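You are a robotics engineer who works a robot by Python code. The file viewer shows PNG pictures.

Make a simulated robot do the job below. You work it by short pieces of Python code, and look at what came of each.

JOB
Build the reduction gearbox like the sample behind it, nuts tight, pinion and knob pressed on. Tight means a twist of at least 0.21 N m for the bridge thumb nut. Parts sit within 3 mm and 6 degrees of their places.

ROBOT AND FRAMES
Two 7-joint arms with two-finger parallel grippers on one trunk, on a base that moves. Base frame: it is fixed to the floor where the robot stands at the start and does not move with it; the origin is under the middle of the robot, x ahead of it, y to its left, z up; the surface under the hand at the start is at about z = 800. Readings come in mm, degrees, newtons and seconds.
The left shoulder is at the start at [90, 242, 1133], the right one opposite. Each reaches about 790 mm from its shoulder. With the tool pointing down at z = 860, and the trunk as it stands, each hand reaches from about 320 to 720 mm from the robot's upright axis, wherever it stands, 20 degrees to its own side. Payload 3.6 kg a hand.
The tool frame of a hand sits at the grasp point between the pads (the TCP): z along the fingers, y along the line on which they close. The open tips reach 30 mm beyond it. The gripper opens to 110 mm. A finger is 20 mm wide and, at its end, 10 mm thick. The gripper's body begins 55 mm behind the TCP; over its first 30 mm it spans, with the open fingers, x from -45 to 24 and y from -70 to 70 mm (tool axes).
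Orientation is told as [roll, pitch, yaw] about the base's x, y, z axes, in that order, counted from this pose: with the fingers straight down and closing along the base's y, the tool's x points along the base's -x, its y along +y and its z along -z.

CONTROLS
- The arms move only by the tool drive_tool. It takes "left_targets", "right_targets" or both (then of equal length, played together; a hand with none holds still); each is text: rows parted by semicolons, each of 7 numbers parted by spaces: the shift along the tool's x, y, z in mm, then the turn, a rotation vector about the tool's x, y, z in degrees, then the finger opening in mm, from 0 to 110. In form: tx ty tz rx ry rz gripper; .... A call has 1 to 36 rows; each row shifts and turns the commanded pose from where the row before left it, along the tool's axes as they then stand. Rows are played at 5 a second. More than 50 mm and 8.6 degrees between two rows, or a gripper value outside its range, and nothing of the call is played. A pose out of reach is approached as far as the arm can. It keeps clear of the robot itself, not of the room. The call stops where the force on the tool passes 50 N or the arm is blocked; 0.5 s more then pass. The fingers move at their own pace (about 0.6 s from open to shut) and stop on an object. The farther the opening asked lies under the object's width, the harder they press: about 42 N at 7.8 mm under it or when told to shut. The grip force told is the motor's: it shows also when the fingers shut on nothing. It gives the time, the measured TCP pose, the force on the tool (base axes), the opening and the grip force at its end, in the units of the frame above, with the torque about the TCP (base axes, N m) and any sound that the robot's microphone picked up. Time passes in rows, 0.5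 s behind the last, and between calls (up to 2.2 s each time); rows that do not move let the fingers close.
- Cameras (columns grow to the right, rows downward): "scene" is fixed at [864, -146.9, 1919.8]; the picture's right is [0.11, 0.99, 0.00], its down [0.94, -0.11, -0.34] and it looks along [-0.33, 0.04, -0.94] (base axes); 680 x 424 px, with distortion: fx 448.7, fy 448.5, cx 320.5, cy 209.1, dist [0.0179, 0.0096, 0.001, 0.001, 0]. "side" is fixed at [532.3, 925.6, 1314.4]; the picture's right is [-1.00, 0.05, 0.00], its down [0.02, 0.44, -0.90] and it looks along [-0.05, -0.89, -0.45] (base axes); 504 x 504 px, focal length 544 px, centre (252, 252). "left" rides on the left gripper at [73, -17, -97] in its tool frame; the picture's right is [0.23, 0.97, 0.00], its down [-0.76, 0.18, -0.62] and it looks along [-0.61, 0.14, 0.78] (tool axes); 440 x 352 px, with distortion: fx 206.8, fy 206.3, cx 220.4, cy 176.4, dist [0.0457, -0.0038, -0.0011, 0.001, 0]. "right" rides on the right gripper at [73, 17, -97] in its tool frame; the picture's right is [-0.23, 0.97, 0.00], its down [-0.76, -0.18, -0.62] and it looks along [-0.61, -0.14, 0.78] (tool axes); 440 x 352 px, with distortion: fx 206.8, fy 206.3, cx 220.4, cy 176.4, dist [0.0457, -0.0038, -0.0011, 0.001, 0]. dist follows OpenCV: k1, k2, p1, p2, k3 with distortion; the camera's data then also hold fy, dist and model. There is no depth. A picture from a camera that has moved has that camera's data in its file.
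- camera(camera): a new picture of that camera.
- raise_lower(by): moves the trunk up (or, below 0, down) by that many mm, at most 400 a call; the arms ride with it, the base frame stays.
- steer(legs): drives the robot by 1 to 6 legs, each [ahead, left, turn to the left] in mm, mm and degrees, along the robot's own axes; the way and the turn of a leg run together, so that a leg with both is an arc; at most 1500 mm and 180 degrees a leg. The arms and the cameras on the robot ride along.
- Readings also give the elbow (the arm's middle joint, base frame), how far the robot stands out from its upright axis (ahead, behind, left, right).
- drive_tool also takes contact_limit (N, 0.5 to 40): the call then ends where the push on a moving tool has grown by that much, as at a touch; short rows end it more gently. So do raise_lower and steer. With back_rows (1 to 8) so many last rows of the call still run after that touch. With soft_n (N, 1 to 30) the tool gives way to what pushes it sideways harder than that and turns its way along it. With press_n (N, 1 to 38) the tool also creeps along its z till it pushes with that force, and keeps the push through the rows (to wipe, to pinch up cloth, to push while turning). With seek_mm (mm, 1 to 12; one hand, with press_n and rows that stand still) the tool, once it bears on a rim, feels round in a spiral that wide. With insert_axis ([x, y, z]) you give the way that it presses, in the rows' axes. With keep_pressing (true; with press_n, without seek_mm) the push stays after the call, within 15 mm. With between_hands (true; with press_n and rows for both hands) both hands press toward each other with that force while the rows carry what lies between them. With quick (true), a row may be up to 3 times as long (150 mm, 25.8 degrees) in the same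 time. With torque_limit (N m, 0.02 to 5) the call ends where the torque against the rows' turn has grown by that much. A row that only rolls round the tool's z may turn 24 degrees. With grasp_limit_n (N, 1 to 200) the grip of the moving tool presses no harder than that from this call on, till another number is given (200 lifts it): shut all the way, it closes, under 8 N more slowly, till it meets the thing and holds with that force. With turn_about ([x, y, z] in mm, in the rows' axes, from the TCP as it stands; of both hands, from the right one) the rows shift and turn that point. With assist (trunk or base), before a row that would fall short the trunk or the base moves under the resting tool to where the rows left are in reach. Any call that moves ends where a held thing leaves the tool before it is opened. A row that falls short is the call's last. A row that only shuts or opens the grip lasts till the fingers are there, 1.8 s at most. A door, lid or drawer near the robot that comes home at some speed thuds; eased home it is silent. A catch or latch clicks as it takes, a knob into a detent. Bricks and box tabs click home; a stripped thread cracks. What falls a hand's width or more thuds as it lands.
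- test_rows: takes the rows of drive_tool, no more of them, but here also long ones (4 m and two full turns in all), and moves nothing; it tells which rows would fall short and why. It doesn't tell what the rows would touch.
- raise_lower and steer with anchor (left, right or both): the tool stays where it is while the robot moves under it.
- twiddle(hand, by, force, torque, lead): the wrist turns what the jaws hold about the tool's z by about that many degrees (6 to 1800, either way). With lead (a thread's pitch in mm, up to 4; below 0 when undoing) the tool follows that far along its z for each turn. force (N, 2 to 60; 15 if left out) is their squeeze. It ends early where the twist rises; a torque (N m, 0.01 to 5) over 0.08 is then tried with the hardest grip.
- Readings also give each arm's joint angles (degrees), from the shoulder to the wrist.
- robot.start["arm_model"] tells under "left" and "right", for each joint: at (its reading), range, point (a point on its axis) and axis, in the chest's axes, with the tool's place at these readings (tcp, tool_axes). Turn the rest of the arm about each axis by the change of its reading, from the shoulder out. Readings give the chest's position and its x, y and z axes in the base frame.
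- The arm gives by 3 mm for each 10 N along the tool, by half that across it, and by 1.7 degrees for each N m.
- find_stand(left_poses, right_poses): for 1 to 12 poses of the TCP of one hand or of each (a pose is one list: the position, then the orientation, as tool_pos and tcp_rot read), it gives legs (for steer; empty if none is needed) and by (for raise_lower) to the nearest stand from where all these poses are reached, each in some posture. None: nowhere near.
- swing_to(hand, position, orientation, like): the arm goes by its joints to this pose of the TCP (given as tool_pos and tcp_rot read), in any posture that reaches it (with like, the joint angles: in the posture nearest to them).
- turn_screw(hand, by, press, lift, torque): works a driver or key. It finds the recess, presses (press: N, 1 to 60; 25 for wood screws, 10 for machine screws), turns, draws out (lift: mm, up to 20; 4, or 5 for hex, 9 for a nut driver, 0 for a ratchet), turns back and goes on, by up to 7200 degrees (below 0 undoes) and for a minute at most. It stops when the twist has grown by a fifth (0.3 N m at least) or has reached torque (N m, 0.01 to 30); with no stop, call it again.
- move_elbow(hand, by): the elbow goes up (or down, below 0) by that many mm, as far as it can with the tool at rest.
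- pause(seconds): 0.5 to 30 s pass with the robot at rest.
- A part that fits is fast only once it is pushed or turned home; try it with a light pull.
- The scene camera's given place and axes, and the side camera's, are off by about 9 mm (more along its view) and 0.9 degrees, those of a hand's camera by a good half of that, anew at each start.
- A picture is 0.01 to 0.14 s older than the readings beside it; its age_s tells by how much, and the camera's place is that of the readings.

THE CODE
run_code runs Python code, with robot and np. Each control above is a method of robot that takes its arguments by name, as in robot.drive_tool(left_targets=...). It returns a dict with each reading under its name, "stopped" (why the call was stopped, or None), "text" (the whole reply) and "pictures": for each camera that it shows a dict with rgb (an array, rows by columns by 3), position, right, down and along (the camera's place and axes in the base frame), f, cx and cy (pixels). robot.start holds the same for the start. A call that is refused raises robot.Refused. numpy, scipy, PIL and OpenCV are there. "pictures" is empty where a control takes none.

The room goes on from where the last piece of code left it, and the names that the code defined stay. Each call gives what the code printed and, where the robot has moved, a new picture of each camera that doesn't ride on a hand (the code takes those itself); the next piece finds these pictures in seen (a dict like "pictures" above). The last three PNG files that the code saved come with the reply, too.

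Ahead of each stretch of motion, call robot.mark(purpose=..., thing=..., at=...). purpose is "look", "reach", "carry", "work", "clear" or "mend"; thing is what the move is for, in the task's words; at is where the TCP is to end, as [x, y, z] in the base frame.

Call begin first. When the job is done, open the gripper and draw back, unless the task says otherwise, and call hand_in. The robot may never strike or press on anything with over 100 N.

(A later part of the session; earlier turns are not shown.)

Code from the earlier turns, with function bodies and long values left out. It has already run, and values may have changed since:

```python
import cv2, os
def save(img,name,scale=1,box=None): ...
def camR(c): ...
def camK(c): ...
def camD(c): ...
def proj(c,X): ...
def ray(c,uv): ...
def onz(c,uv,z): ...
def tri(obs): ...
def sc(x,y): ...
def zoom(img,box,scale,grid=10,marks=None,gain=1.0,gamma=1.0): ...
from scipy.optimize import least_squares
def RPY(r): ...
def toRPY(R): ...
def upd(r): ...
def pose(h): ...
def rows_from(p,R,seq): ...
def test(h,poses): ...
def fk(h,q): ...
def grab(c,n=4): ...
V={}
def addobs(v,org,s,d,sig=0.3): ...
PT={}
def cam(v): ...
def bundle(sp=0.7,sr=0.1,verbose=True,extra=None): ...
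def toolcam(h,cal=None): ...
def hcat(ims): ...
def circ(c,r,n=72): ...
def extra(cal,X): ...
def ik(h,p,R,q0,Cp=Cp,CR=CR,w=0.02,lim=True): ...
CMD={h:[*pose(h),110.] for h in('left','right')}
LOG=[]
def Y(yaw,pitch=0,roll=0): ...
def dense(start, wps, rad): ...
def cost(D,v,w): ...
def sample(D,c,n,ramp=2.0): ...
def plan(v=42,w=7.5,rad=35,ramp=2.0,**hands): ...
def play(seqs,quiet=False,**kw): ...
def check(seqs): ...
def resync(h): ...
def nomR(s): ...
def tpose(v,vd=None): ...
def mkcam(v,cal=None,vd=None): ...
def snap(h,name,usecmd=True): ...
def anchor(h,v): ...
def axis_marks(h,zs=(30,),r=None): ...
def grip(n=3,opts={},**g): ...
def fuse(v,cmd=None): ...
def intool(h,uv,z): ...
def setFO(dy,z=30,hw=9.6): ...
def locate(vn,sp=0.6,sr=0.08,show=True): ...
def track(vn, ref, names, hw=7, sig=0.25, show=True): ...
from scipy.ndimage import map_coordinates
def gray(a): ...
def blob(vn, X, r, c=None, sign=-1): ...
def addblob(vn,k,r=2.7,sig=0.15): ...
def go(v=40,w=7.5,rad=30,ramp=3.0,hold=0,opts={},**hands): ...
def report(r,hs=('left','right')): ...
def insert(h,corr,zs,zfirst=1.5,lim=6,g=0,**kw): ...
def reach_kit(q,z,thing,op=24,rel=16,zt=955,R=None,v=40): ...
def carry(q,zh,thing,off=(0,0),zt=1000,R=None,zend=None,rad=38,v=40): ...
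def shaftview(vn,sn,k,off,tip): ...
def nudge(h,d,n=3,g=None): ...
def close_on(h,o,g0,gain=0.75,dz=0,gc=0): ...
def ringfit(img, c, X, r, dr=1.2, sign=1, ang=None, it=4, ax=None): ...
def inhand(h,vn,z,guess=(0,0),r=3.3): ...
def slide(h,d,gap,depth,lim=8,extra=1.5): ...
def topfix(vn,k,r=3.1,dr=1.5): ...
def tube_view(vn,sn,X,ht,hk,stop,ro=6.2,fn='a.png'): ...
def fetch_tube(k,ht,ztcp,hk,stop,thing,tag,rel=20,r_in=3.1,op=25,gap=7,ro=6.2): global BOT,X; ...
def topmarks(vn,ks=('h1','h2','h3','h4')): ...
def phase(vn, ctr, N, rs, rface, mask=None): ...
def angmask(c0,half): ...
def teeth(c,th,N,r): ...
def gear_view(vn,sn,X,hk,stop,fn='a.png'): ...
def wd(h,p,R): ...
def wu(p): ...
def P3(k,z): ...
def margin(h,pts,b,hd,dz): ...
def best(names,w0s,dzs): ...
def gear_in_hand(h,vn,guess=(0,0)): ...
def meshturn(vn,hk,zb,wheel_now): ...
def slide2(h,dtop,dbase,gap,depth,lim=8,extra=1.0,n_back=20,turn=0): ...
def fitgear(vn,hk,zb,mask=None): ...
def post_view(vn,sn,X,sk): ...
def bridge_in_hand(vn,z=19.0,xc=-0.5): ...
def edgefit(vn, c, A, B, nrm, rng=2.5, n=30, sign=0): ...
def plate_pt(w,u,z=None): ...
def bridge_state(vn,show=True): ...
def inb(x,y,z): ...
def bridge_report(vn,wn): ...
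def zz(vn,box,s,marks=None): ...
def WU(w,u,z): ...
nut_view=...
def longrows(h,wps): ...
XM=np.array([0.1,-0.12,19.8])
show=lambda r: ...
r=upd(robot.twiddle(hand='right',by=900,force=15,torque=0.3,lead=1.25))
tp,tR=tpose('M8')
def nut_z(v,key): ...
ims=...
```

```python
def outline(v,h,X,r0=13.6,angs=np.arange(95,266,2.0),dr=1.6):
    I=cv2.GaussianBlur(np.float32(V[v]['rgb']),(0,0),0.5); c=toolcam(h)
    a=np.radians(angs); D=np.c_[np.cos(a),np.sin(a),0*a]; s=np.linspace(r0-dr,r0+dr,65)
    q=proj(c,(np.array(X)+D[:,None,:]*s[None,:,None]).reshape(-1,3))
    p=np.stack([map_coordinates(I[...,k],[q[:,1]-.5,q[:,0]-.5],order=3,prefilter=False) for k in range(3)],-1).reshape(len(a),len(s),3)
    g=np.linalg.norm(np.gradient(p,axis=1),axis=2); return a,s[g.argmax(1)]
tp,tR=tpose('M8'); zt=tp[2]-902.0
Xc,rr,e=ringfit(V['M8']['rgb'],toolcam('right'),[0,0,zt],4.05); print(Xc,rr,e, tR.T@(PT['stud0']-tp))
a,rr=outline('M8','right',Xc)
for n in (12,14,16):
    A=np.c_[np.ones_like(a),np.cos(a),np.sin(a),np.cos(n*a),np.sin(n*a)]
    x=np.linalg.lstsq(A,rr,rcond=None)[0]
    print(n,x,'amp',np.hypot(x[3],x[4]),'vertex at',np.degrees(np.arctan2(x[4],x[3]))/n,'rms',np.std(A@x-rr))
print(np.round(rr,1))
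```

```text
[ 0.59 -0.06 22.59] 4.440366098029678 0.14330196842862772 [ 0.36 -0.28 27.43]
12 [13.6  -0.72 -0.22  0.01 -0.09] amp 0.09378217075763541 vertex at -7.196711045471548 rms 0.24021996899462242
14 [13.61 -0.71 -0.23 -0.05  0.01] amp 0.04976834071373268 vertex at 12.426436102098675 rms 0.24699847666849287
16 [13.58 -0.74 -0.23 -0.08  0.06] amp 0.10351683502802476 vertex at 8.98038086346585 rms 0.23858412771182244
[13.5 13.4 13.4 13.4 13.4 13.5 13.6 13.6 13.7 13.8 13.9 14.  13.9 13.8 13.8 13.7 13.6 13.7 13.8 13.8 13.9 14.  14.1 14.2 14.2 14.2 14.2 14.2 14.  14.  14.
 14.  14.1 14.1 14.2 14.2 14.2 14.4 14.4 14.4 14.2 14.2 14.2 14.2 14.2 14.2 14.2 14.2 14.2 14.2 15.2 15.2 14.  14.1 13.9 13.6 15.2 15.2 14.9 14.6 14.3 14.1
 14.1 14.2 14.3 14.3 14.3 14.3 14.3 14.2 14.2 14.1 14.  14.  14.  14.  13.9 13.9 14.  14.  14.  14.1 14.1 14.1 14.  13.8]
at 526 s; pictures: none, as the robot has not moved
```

```python
robot.mark(purpose='work',thing='second thumb nut',at=[491.7,-99.5,921.8])
rows=';'.join('0 0 %g 0 0 %g %g'%x for x in [(0.3,-8,38),(0.7,-18,38),(0.8,-22,38),(0.7,-20,37),(0.3,-10,35),(0,-3,33),(0,0,33)])
r=upd(robot.drive_tool(right_targets=rows)); show(r)
snap('right','M9',usecmd=False)
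track('M9','M4',['scn0','scf0','pcn0','pcf0']); tp,tR=locate('M9')
zt=tp[2]-902.0
Xc,rr,e=ringfit(V['M9']['rgb'],toolcam('right'),[0,0,zt],4.3); print(Xc,rr,e, tR.T@(PT['stud0']-tp))
zoom(V['M9']['rgb'],(170,110,270,190),10,gamma=0.8,marks=list(proj(toolcam('right'),[np.array([0,0,zt])+14*np.array([np.cos(t),np.sin(t),0]) for t in np.radians(np.arange(15,360,30))]))).save('a.png')
```

```text
t: 527.6
right_tool_pos: [491.4, -100.1, 921.2]
right_tcp_rot: [0.2, 0.4, 174.9]
right_wrist_force: [0.0, 0.0, 0.4]
right_torque: [0.01, 0.0, 0.0]
right_opening: 33.2
right_grasp_force: 0.1
right_joint angles: [94.8, 38.3, -87.1, 112.6, -131.5, 111.5, 87.0]
right_elbow: [599.8, -365.0, 1109.4]
right joints allow a turn about the tool's z of: [110.0, -270.0]
scn0 [-0.07  1.33] 0.95; scf0 [-0.2   1.14] 0.91; pcn0 [11.66 -5.99] 0.53; pcf0 [ 11.71 -11.36] 0.96; 
M9 vd [ 0.5   0.06 -0.24 -0.02 -0.05  0.06] res [[0.2, -0.7], [0.5, -0.4], [-11.4, 12.2]] 
  pose [491.42 -98.92 921.38] [  0.21   0.48 174.89] sd [0.26 0.24 0.55]
[ 0.84  0.04 19.38] 4.499656134679416 0.23160753378059387 [ 0.41  0.73 24.23]
at 528 s; pictures: scene, side, a.png
```

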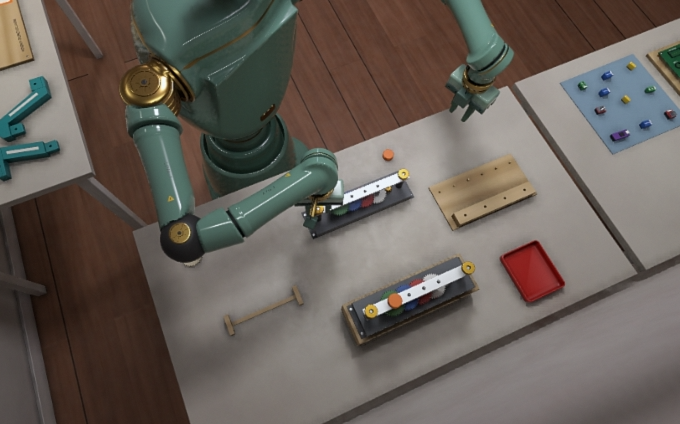

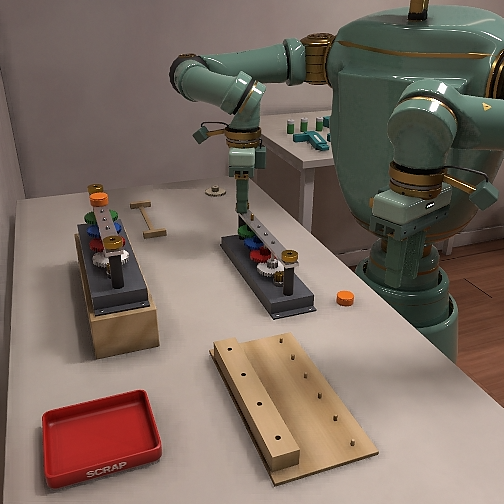

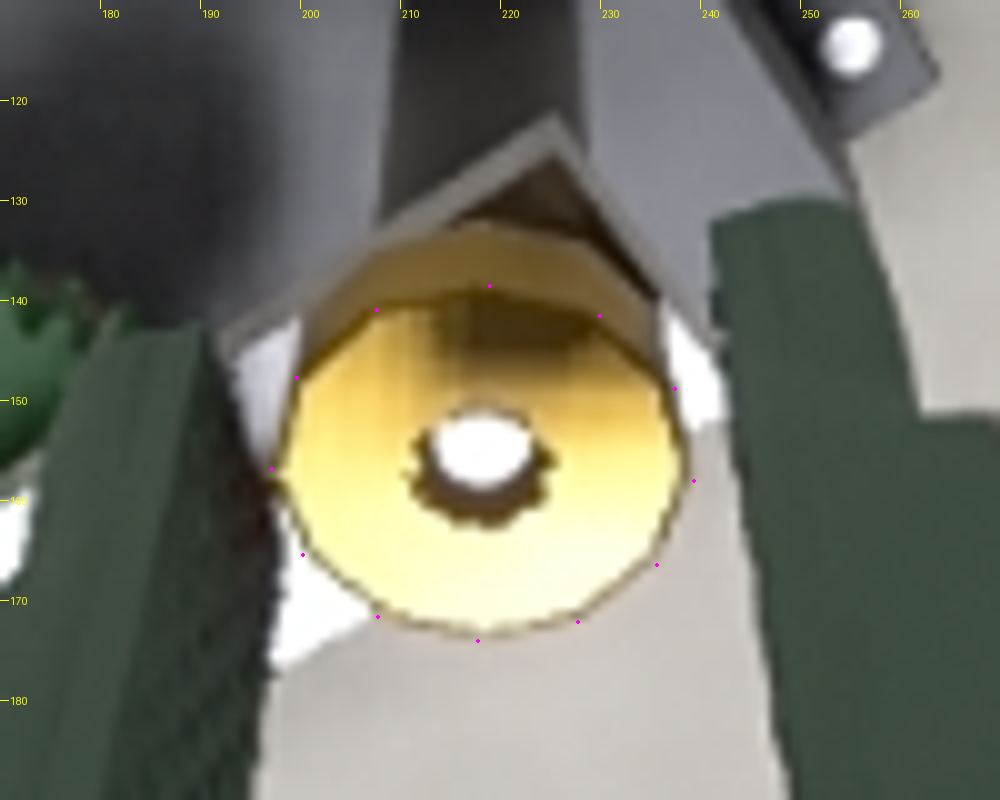

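```python
r=upd(robot.drive_tool(right_targets='0 0 0 0 0 0 0')); show(r)
rows=';'.join('0 0 0 0 0 %g 0'%a for a in [1.0]*36)
r=upd(robot.drive_tool(right_targets=rows,torque_limit=0.27)); print(r['text'].count('\n')); show(r)
snap('right','M10',usecmd=False)
zoom(V['M10']['rgb'],(170,110,270,190),10,gamma=0.8,marks=list(proj(toolcam('right'),[np.array([0,0,zt])+14*np.array([np.cos(t),np.sin(t),0]) for t in np.radians(np.arange(15,360,30))]))).save('a.png')
```

```text
t: 528.2
right_tool_pos: [491.4, -99.9, 921.2]
right_tcp_rot: [0.2, 0.4, 174.9]
right_wrist_force: [2.5, -2.5, 2.3]
right_mean force: [0.79, -0.52, 1.15]
right_torque: [0.11, -0.07, 0.06]
right_opening: 26.3
right_grasp_force: 42.2
right_joint angles: [94.9, 38.2, -87.1, 112.6, -131.6, 111.5, 87.0]
right_elbow: [599.8, -365.0, 1109.4]
right joints allow a turn about the tool's z of: [110.0, -270.0]
23
t: 529.2
right_tool_pos: [491.5, -100.0, 921.2]
right_tcp_rot: [0.0, 0.5, 173.9]
right_wrist_force: [0.6, 2.1, 0.5]
right_torque: [-0.07, 0.05, -0.01]
right_opening: 26.1
right_grasp_force: 42.0
right_joint angles: [94.7, 38.4, -86.9, 112.7, -131.7, 111.5, 87.8]
right_elbow: [599.4, -368.0, 1109.4]
right joints allow a turn about the tool's z of: [100.0, -270.0]
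stopped in row 3 (right hand): the torque grew by the amount asked; the commanded pose is now the measured one
at 529 s; pictures: scene, side, a.png
```

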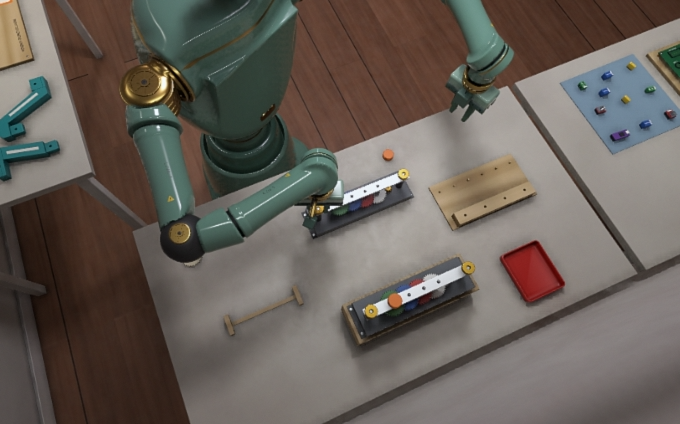

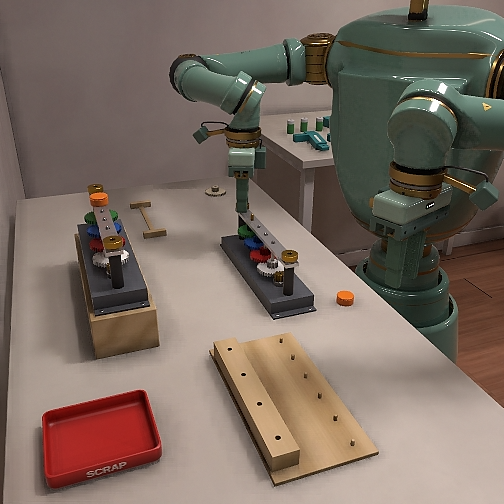

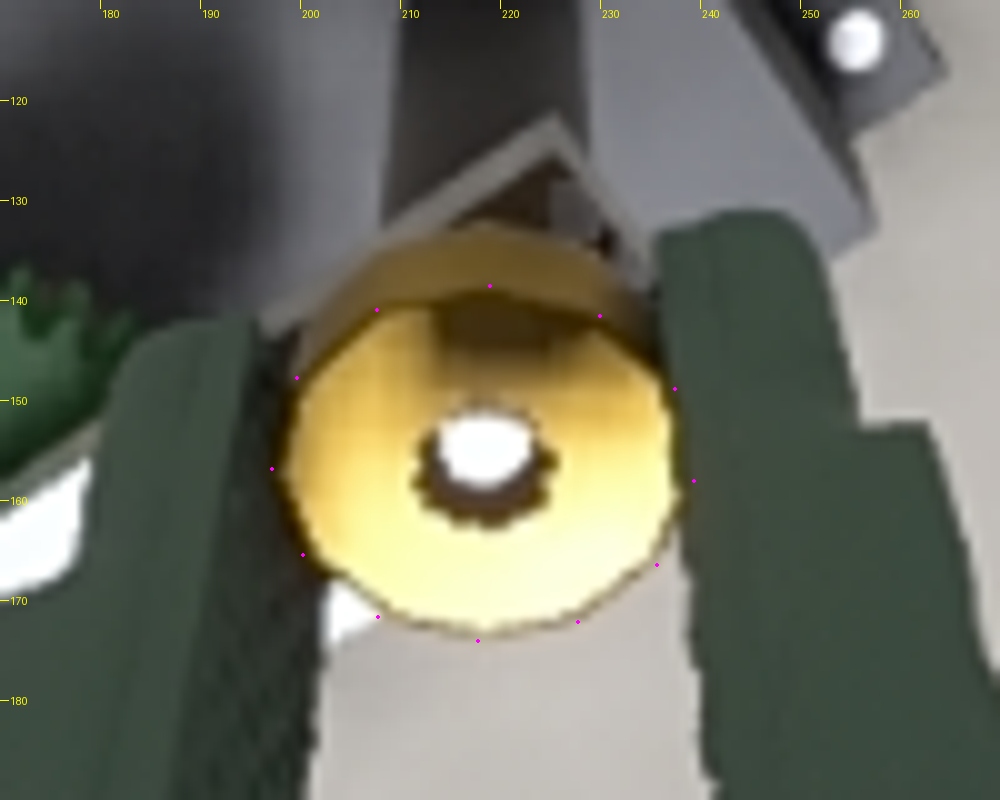

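```python
rows=';'.join('0 0 0 0 0 %g 0'%a for a in [0.4,0.4,0.4,0,0])
r=upd(robot.drive_tool(right_targets=rows,torque_limit=0.45)); show(r)
```

```text
t: 530.7
right_tool_pos: [491.5, -100.0, 921.2]
right_tcp_rot: [0.1, 0.4, 173.2]
right_wrist_force: [-1.1, 3.2, 0.5]
right_mean force: [-1.18, 2.07, 0.07]
right_torque: [0.05, -0.02, 0.14]
right_opening: 26.1
right_grasp_force: 41.9
right_joint angles: [94.6, 38.4, -86.8, 112.6, -131.8, 111.7, 88.5]
right_elbow: [599.4, -368.0, 1109.4]
right joints allow a turn about the tool's z of: [100.0, -270.0]
at 531 s; pictures: scene, side
```

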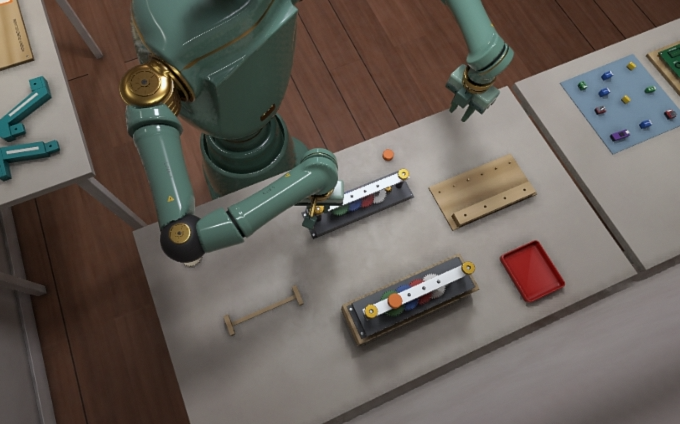

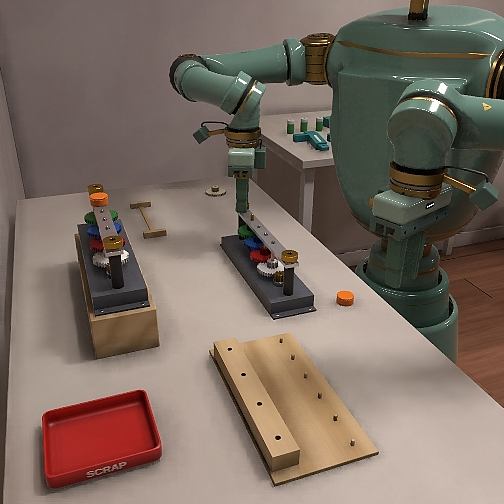

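```python
rows=';'.join('0 0 0 0 0 %g 0'%a for a in [0.45,0.45,0.45,0,0])
r=upd(robot.drive_tool(right_targets=rows,torque_limit=0.35)); show(r)
```

```text
t: 532.2
right_tool_pos: [491.5, -100.0, 921.2]
right_tcp_rot: [0.1, 0.5, 171.9]
right_wrist_force: [-1.0, 1.7, 0.1]
right_mean force: [-1.69, 1.98, 0.36]
right_torque: [0.0, -0.01, 0.25]
right_opening: 26.1
right_grasp_force: 42.0
right_joint angles: [94.5, 38.4, -86.6, 112.6, -131.9, 111.8, 89.5]
right_elbow: [597.1, -368.9, 1109.1]
right joints allow a turn about the tool's z of: [100.0, -270.0]
at 532 s; pictures: scene, side
```

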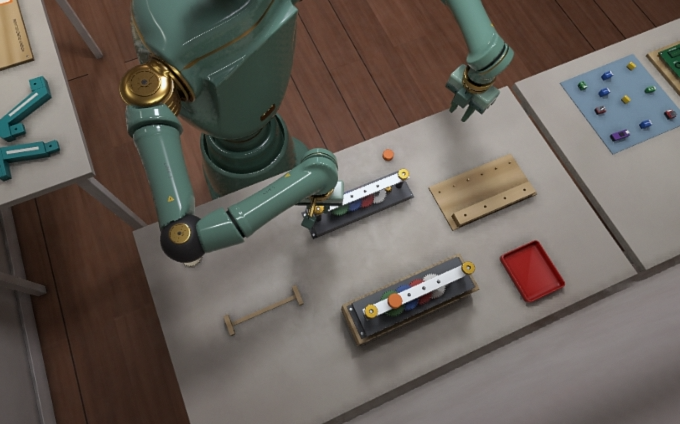

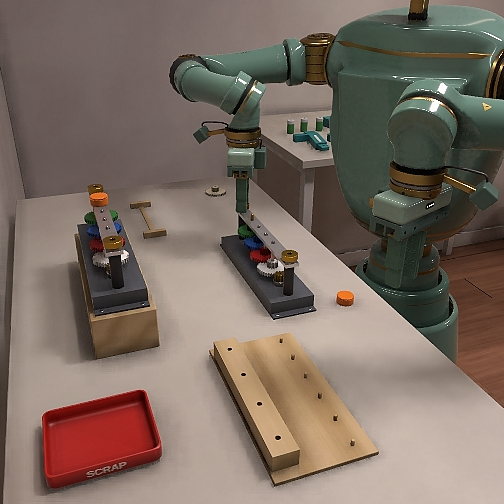

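```python
rows=';'.join('0 0 0 0 0 %g 0'%a for a in [0.45,0.45,0,0])
r=upd(robot.drive_tool(right_targets=rows,torque_limit=0.3)); show(r)
```

```text
t: 533.1
right_tool_pos: [491.5, -100.0, 921.2]
right_tcp_rot: [0.1, 0.4, 171.1]
right_wrist_force: [-1.3, 1.1, 0.0]
right_mean force: [-1.35, 1.94, 0.03]
right_torque: [0.02, 0.01, 0.18]
right_opening: 26.1
right_grasp_force: 42.4
right_joint angles: [94.4, 38.4, -86.5, 112.6, -132.0, 111.9, 90.2]
right_elbow: [597.1, -368.9, 1109.1]
right joints allow a turn about the tool's z of: [100.0, -270.0]
at 533 s; pictures: scene, side
```

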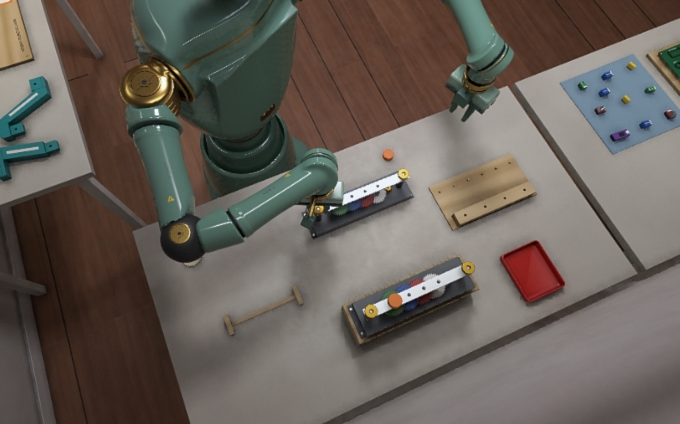

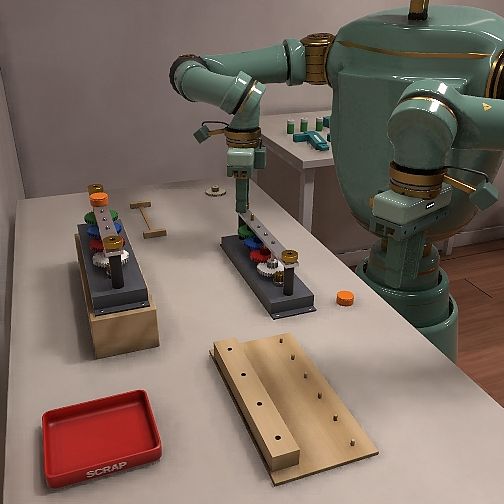

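```python
snap('right','M11',usecmd=False)
rows=';'.join('0 0 0 0 0 %g 0'%a for a in [0.8]*10+[0,0])
r=upd(robot.drive_tool(right_targets=rows,torque_limit=0.3)); show(r)
snap('right','M12',usecmd=False)
mk=list(proj(toolcam('right'),[np.array([0,0,zt])+14*np.array([np.cos(t),np.sin(t),0]) for t in np.radians(np.arange(15,360,30))]))
hcat([zoom(V[v]['rgb'],(190,120,245,180),8,gamma=0.8,marks=mk) for v in('M10','M11','M12')]).save('a.png')
```

```text
t: 537.2
right_tool_pos: [491.5, -100.0, 921.2]
right_tcp_rot: [0.1, 0.5, 163.0]
right_wrist_force: [1.9, 1.2, 2.0]
right_mean force: [2.14, 1.23, 2.02]
right_torque: [0.02, 0.0, 0.15]
right_opening: 26.1
right_grasp_force: 42.1
right_joint angles: [93.3, 38.3, -85.3, 112.5, -133.1, 113.2, 97.6]
right_elbow: [599.0, -366.6, 1103.4]
right joints allow a turn about the tool's z of: [90.0, -280.0]
at 537 s; pictures: scene, side, a.png
```

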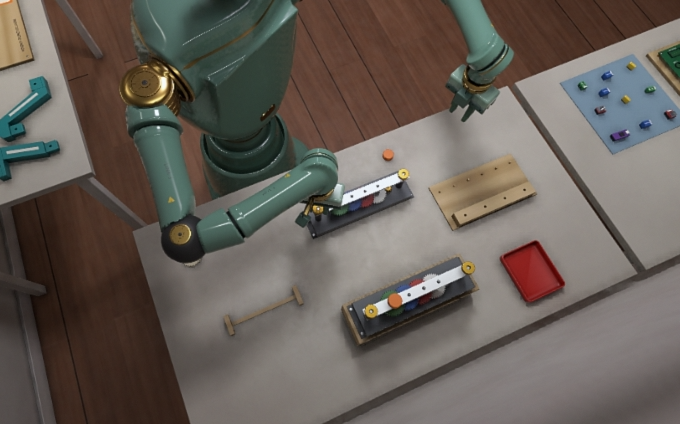

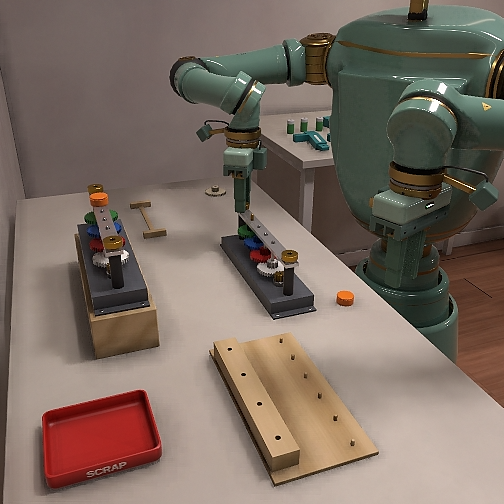

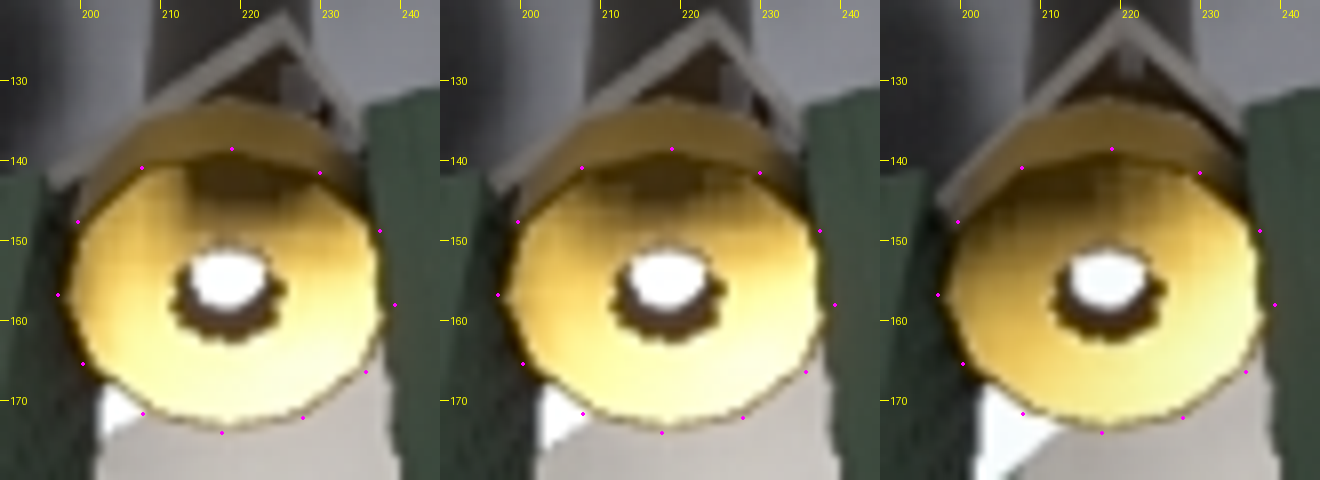

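```python
for i in range(4):
    r=upd(robot.pause(seconds=0.5)); print(r['t'],r['right_torque'],r['right_wrist_force'],r['right_tcp_rot'])
```

```text
537.7 [-0.01, 0.0, 0.12] [2.4, 1.4, 1.6] [0.1, 0.6, 162.9]
538.2 [0.0, -0.01, 0.13] [2.4, 2.0, 1.1] [0.1, 0.6, 162.9]
538.7 [0.01, -0.04, 0.13] [2.2, 1.2, 2.6] [0.1, 0.6, 162.9]
539.2 [0.0, -0.04, 0.09] [2.7, 1.0, 1.8] [0.1, 0.6, 162.9]
at 539 s; pictures: scene, side
```

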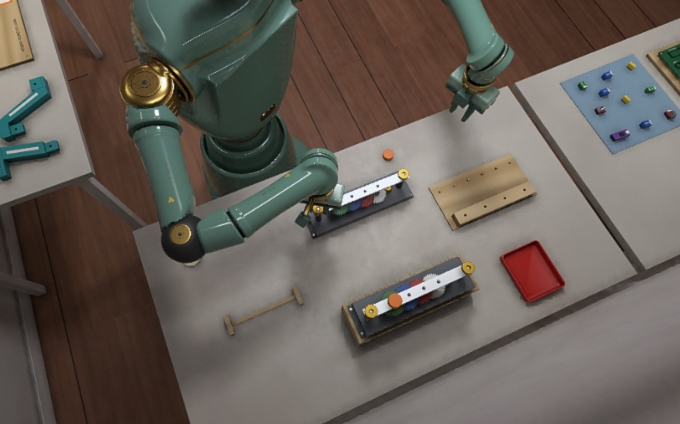

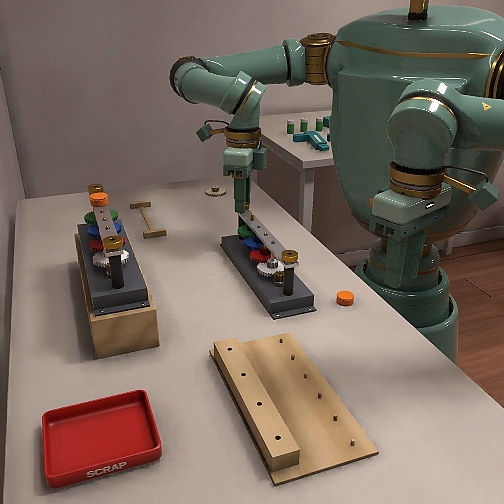

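```python
rows=';'.join('0 0 0 0 0 %g 0'%a for a in [0.8]*36)
r=upd(robot.drive_tool(right_targets=rows,torque_limit=0.2)); show(r)
```

```text
t: 540.1
right_tool_pos: [491.6, -100.0, 921.2]
right_tcp_rot: [0.0, 0.4, 162.6]
right_wrist_force: [0.1, 3.0, 0.5]
right_torque: [0.04, -0.03, -0.06]
right_opening: 25.8
right_grasp_force: 41.7
right_joint angles: [93.3, 38.3, -85.2, 112.5, -133.1, 113.3, 97.9]
right_elbow: [599.0, -366.6, 1103.4]
right joints allow a turn about the tool's z of: [90.0, -280.0]
stopped in row 3 (right hand): the torque grew by the amount asked; the commanded pose is now the measured one
at 540 s; pictures: scene, side
```

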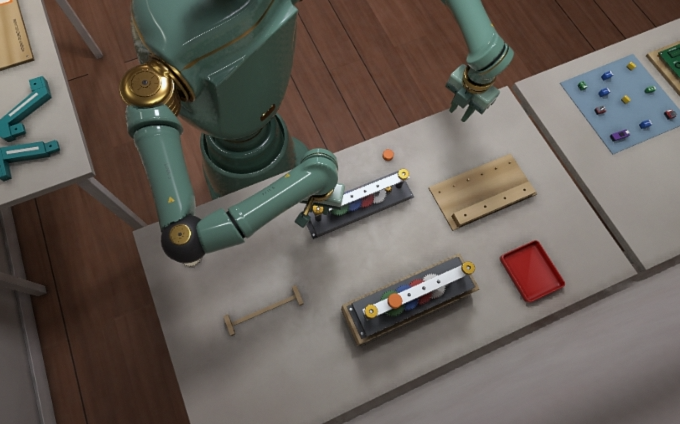

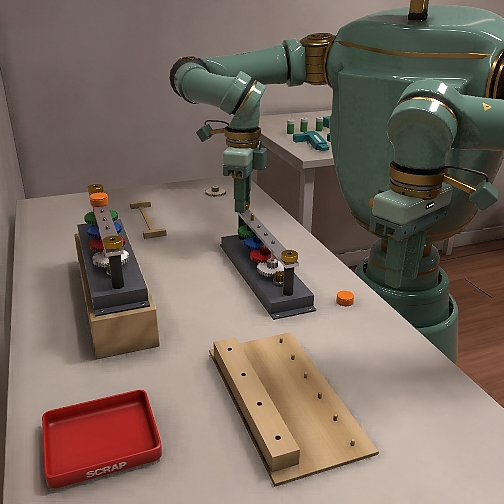

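```python
CMD['right']=[pose('right')[0].copy(),pose('right')[1],0.0]
CMD['left']=[pose('left')[0].copy(),pose('left')[1],28.0]
pr=CMD['right'][0].copy()
robot.mark(purpose='clear',thing='second thumb nut',at=[pr[0],pr[1],960])
r=grip(n=1,right=40)
k=PT['knob']
robot.mark(purpose='reach',thing='knob',at=[k[0],k[1],833.5])
r=go(right=[([pr[0],pr[1],975],None,None),([630,-310,985],Y(125),None)],left=[([k[0]-6,k[1]+35,930],Y(-45),42),([k[0],k[1],868],Y(-45),42)],rad=35,v=38,hold=1)
snap('left','K1',usecmd=False); tp,tR=tpose('K1'); print(tp,toRPY(tR))
o=tR.T@(PT['knob']-tp); print(o)
print(ringfit(V['K1']['rgb'],toolcam('left'),o,14.3,dr=2.5,ang=np.arange(100,261,5)))
zoom(V['K1']['rgb'],(140,60,300,200),6,20,marks=list(proj(toolcam('left'),circ(o,14,16)))+list(proj(toolcam('left'),circ(o+[0,0,13.5],14,16)))).save('a.png')
for c_,r_ in LOG:
    if any('sound' in k_ for k_ in r_): print(r_['t'],{k_:v for k_,v in r_.items() if 'sound' in k_}, r_['left_wrist_force'], r_['right_wrist_force'], r_['stopped'])
```

```text
t 540.8 stopped: None
right pos [491.4, -100.4, 921.1] rot [0.0, 0.4, 162.6] err [-0.2 -0.4 -0.1] F [-0.3, 0.7, -0.2] T [0.03, -0.02, 0.01] open 39.9 grip 0.1
t 544.0 stopped: None
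right pos [631.9, -309.5, 984.8] rot [-0.1, -0.1, 125.1] err [ 1.9  0.5 -0.2] F [-0.3, -0.4, -0.9] T [0.0, -0.01, 0.0] open 39.9 grip 0.0
left pos [321.0, 115.1, 866.5] rot [0.3, 0.1, -45.2] err [-0.9  -1.33 -1.5 ] F [0.6, -0.6, -0.2] T [-0.04, 0.0, 0.01] open 42.3 grip 0.1
[320.03 115.91 865.74] [  0.25   0.08 -45.14]
[-1.02  1.46 53.02]
(array([-3.97, -0.35, 53.02]), np.float64(14.326613075715137), np.float64(0.9280137339095524))
at 544 s; pictures: scene, side, a.png
```

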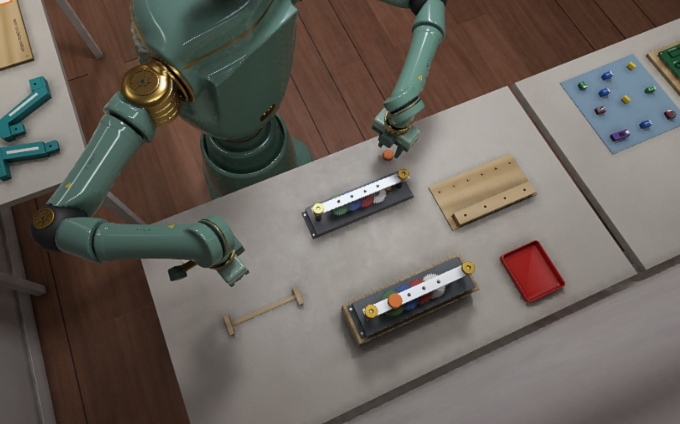

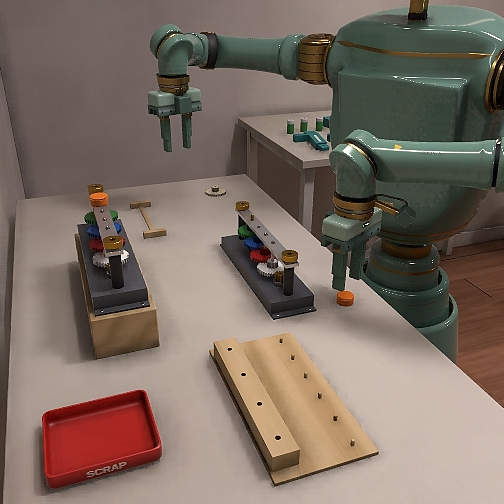

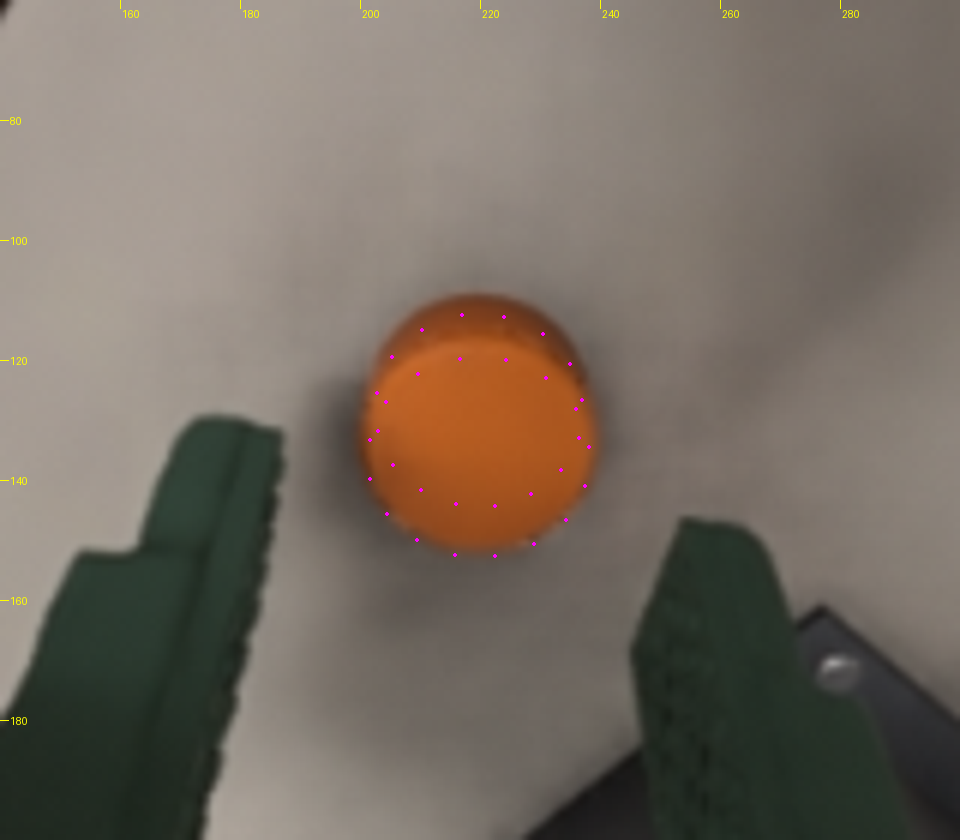

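```python
def chroma_img(v):
    a=np.float32(V[v]['rgb']); ch=(a[...,0]-a[...,2])
    return np.dstack([255-np.clip(ch*1.8,0,240)]*3)
def knobfit(v,X,H=13.5,r=15,far=np.arange(95,266,5),near=np.arange(-60,61,5),dr=2.5):
    c=toolcam(V[v]['name']); a=np.float32(V[v]['rgb']); I=cv2.GaussianBlur(a[...,0]-a[...,2],(0,0),0.5); X=np.array(X,float); x=np.array([X[0],X[1],r,H])
    for it in range(4):
        P=[]
        for ang,dz in((far,0),(near,1)):
            t=np.radians(ang); D=np.c_[np.cos(t),np.sin(t),0*t]; s=np.linspace(x[2]-dr,x[2]+dr,61); C=np.array([x[0],x[1],X[2]+dz*x[3]])
            q=proj(c,(C+D[:,None,:]*s[None,:,None]).reshape(-1,3))
            p=map_coordinates(I,[q[:,1]-.5,q[:,0]-.5],order=3,prefilter=False).reshape(len(t),-1)
            j=np.gradient(-p,axis=1).argmax(1)
            P+=[(dz,tt,*q.reshape(len(t),-1,2)[i,jj]) for i,(tt,jj) in enumerate(zip(t,j))]
        P=np.array(P)
        def f(x):
            e=[]
            for dz in(0,1):
                m=P[:,0]==dz; W_=onz(c,P[m,2:],X[2]+dz*x[3]); e+=list(np.hypot(W_[:,0]-x[0],W_[:,1]-x[1])-x[2])
            return np.r_[e,(x[3]-H)*0.5]
        s=least_squares(f,x,loss='soft_l1',f_scale=0.15); x=s.x
    print('knob',x,'rms %.2f'%np.std(s.fun)); return np.array([x[0],x[1],X[2]]),x[2],x[3]
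XK,rk,hk=knobfit('K1',o)
q=tp+tR@XK; print(q)
d=tR@np.array([XK[0],XK[1],0])
p=CMD['left'][0].copy(); tz=p[2]-(tp[2]-833.3)
r=go(left=[([p[0]+d[0],p[1]+d[1],tz+14],None,42),([p[0]+d[0],p[1]+d[1],tz],None,42)],rad=8,v=16,hold=1)
snap('left','K2',usecmd=False); tp,tR=tpose('K2'); print(tp)
XK,rk,hk=knobfit('K2',[0,0,tp[2]-812.73])
zoom(V['K2']['rgb'],(140,90,300,210),6,20,marks=list(proj(toolcam('left'),circ(XK,rk,16)))+list(proj(toolcam('left'),circ(XK+[0,0,hk],rk,16)))).save('a.png')
print([ (r_['t'],r_['stopped'],r_['left_wrist_force'],r_['right_wrist_force']) for c_,r_ in LOG if max(abs(r_['left_wrist_force'][2]),abs(r_['right_wrist_force'][2]))>9])
```

```text
knob [ 0.43  0.97 14.4  14.03] rms 0.57
[320.53 117.11 812.73]
t 545.7 stopped: None
left pos [322.3, 117.7, 834.8] rot [0.3, 0.1, -45.2] err [ 0.01  0.28 -0.76] F [-0.4, 0.5, 0.2] T [0.0, 0.01, 0.0] open 42.3 grip 0.1
[322.95 118.14 835.12]
knob [-0.94 -1.07 14.68 14.  ] rms 0.13
[]
at 546 s; pictures: scene, side, a.png
```

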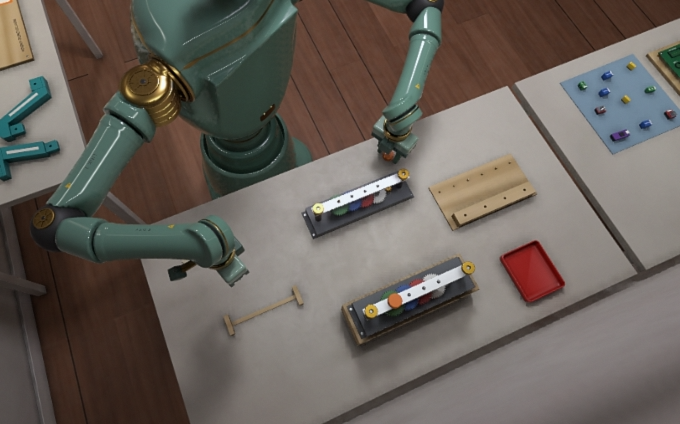

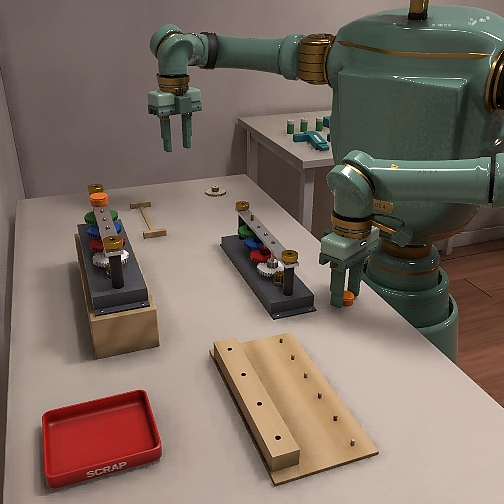

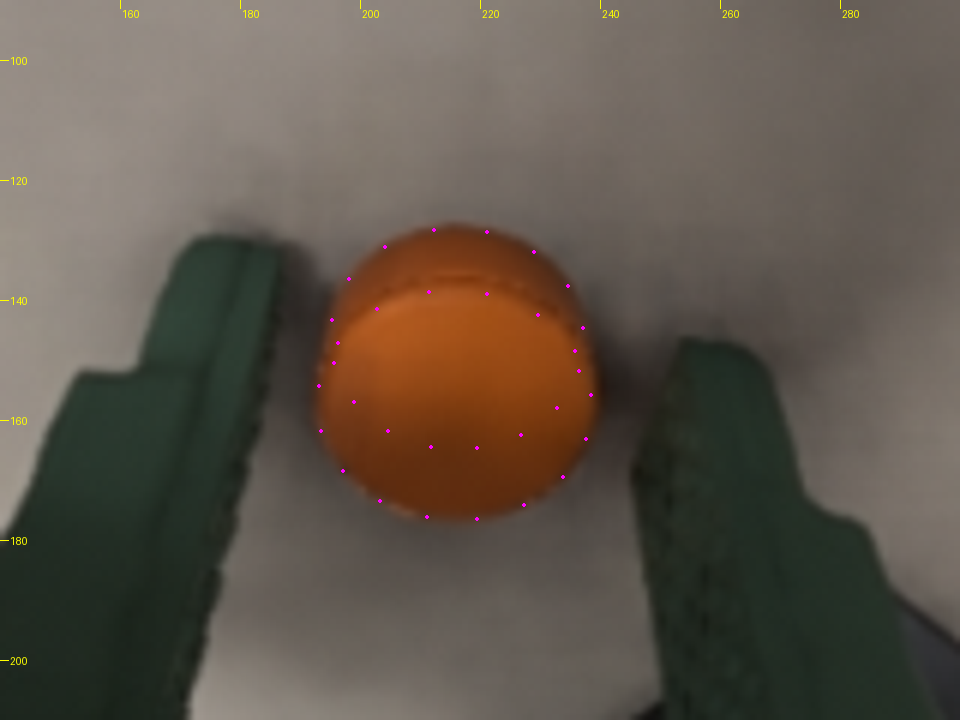

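```python
r=close_on('left',XK,42,gain=0.9,dz=-2.0)
snap('left','K3',usecmd=False); tp,tR=tpose('K3'); print(tp)
XK,rk,hk=knobfit('K3',[0,0,tp[2]-813.0],H=14,far=np.arange(125,236,4),near=np.arange(-48,49,4))
zoom(V['K3']['rgb'],(140,90,300,210),6,20,marks=list(proj(toolcam('left'),circ(XK,rk,16)))+list(proj(toolcam('left'),circ(XK+[0,0,hk],rk,16)))).save('a.png')
```

```text
t 547.0 stopped: None
left pos [323.1, 115.9, 833.1] rot [0.2, 0.1, -45.2] err [ 0.89 -0.24 -0.46] F [-0.4, -0.3, 0.5] T [0.04, 0.01, 0.01] open 28.7 grip 41.8
[322.83 115.74 832.58]
knob [ 0.78 -0.01 14.51 14.12] rms 0.06
at 547 s; pictures: scene, side, a.png
```

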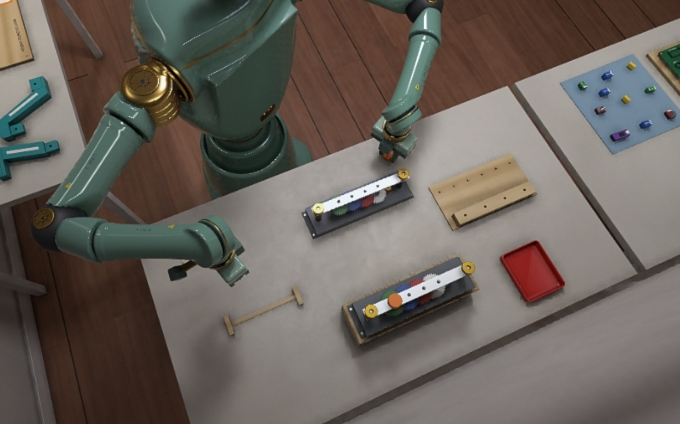

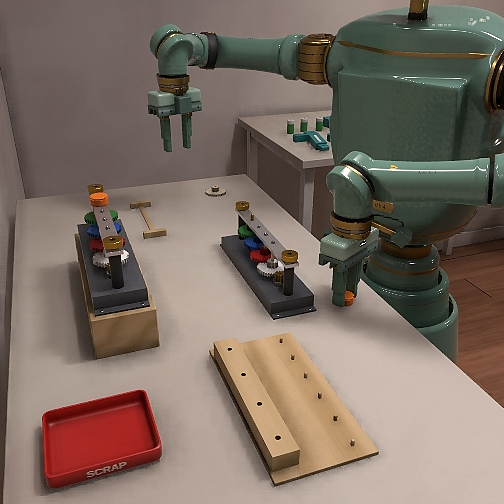

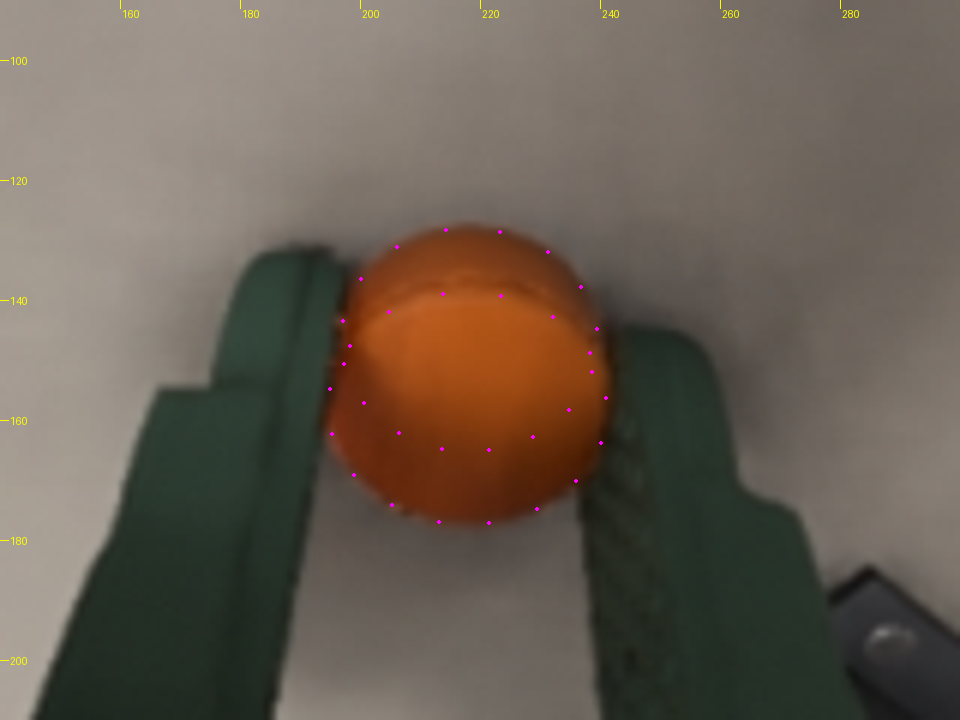

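```python
p=CMD['left'][0].copy(); R=CMD['left'][1]
t=PT['h1']*[1,1,0]-R@np.array([XK[0],XK[1],0])
robot.mark(purpose='carry',thing='knob',at=[t[0],t[1],923])
r=go(left=[([p[0],p[1],985],None,None),([t[0],t[1],992],None,None),([t[0],t[1],972],None,None)],rad=45,v=40,hold=2)
snap('left','K4',usecmd=False); snap('side','K4s'); tp,tR=tpose('K4'); print(tp,toRPY(tR))
XK,rk,hk=knobfit('K4',XK,H=14,far=np.arange(125,236,4),near=np.arange(-48,49,4))
PT['h1t']=PT['h1']*[1,1,0]+[0,0,899.5]
for i in (1,2,3,4): PT['bh%d'%i]=PT['h%d'%i]*[1,1,0]+[0,0,888.5]
zoom(V['K4']['rgb'],(140,20,300,190),6,20,marks=list(proj(toolcam('left'),circ(XK+[0,0,hk],rk,16)))+list(proj(cam('K4'),[PT[k] for k in('h1t','bh1','bh2','bh3','bh4','scn1','scf1','pcn1','pcf1')]))).save('a.png')
print(tR.T@(PT['h1t']-tp))
```

```text
t 550.2 stopped: None
left pos [477.4, -47.8, 974.7] rot [0.2, 0.1, -45.2] err [ 0.91 -1.03  2.7 ] F [-0.2, 0.2, -1.1] T [0.03, -0.02, -0.01] open 28.7 grip 41.8
[477.68 -48.   974.07] [  0.17   0.09 -45.13]
knob [ 1.02  0.16 14.44 14.21] rms 0.08
[ 2.37 -0.2  74.57]
at 550 s; pictures: scene, side, a.png
```

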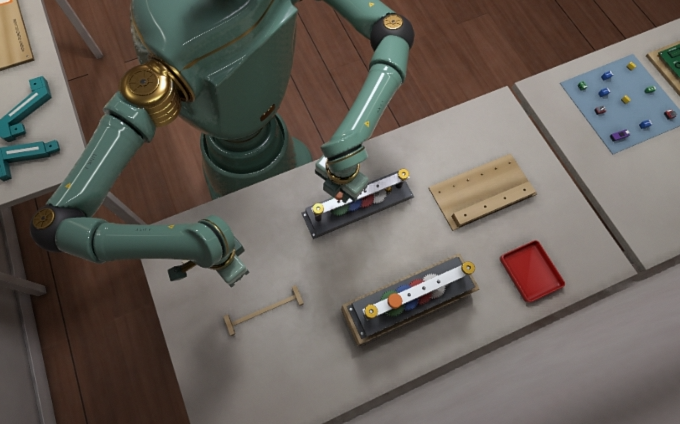

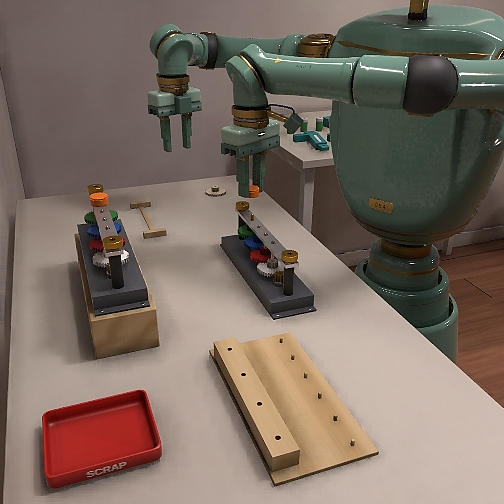

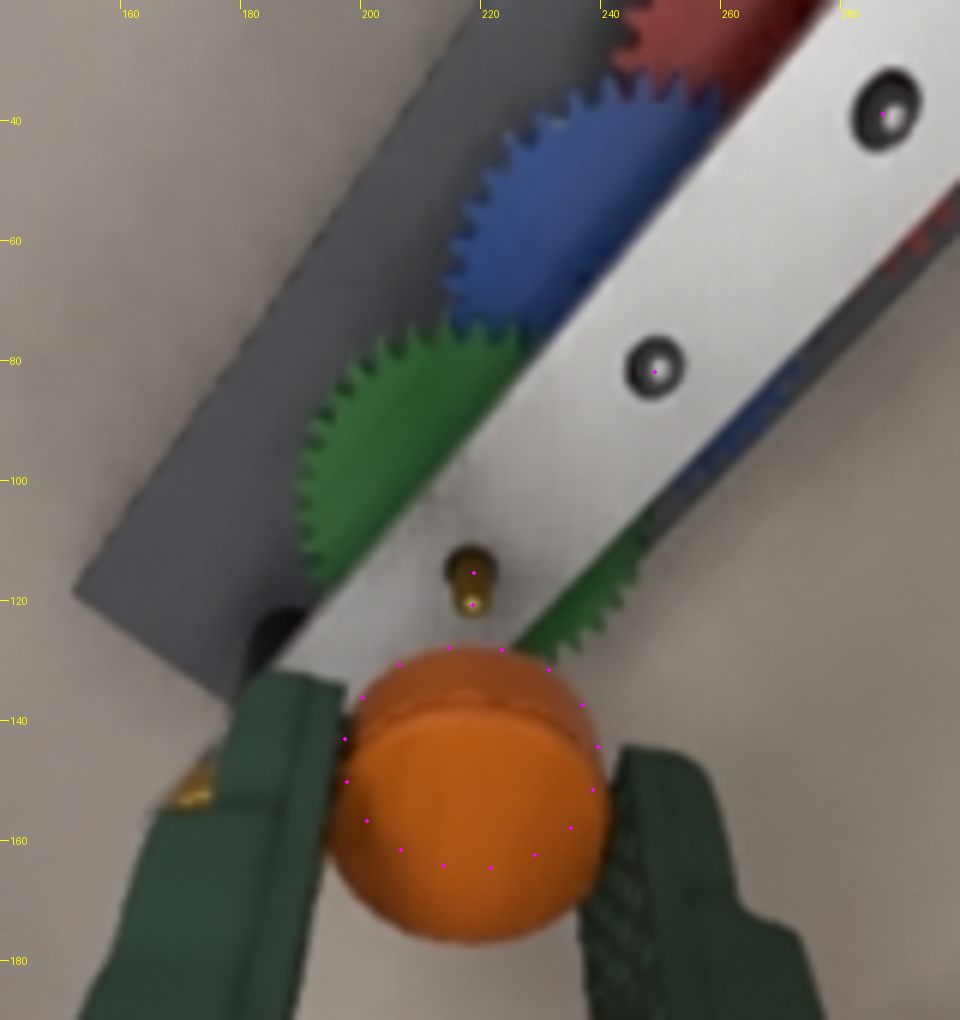

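```python
c=cam('K4'); img=V['K4']['rgb']
res={}
for k,ang in (('bh1',np.arange(45,226,7.5)),('bh2',None),('bh3',None)):
    X,rr,e=ringfit(img,c,PT[k],4.0,dr=1.3,ang=ang); res[k]=X; print(k,X-PT[k],rr,e)
mk=[]
for k in res: mk+=list(proj(c,circ(res[k],4.0,12)))
tipz=897.0
# tip: side edges and rounded end
I=np.float32(img); 
zoom(img,(205,104,233,130),30,5,marks=mk+list(proj(c,circ(res['bh1']*[1,1,0]+[0,0,tipz],3,12)))+list(proj(c,[res['bh1']*[1,1,0]+[0,0,900]]))).save('a.png')
u=proj(cam('K4s'),PT['h1t'])[0]
zoom(V['K4s']['rgb'],(u[0]-16,u[1]-34,u[0]+16,u[1]+14),16,gamma=0.8,marks=list(proj(cam('K4s'),[PT['h1t'],PT['bh1']]))+list(proj(cam('K4s'),tp+circ(XK+[0,0,hk],15,16)@tR.T))).save('b.png')
```

```text
bh1 [-0.22 -0.21  0.  ] 3.6998025380513955 0.029147123942506556
bh2 [-0.29  0.23  0.  ] 3.5289016206529293 0.05483372151226372
bh3 [0.   0.39 0.  ] 3.520008308908346 0.05616047435873689
at 550 s; pictures: a.png, b.png
```

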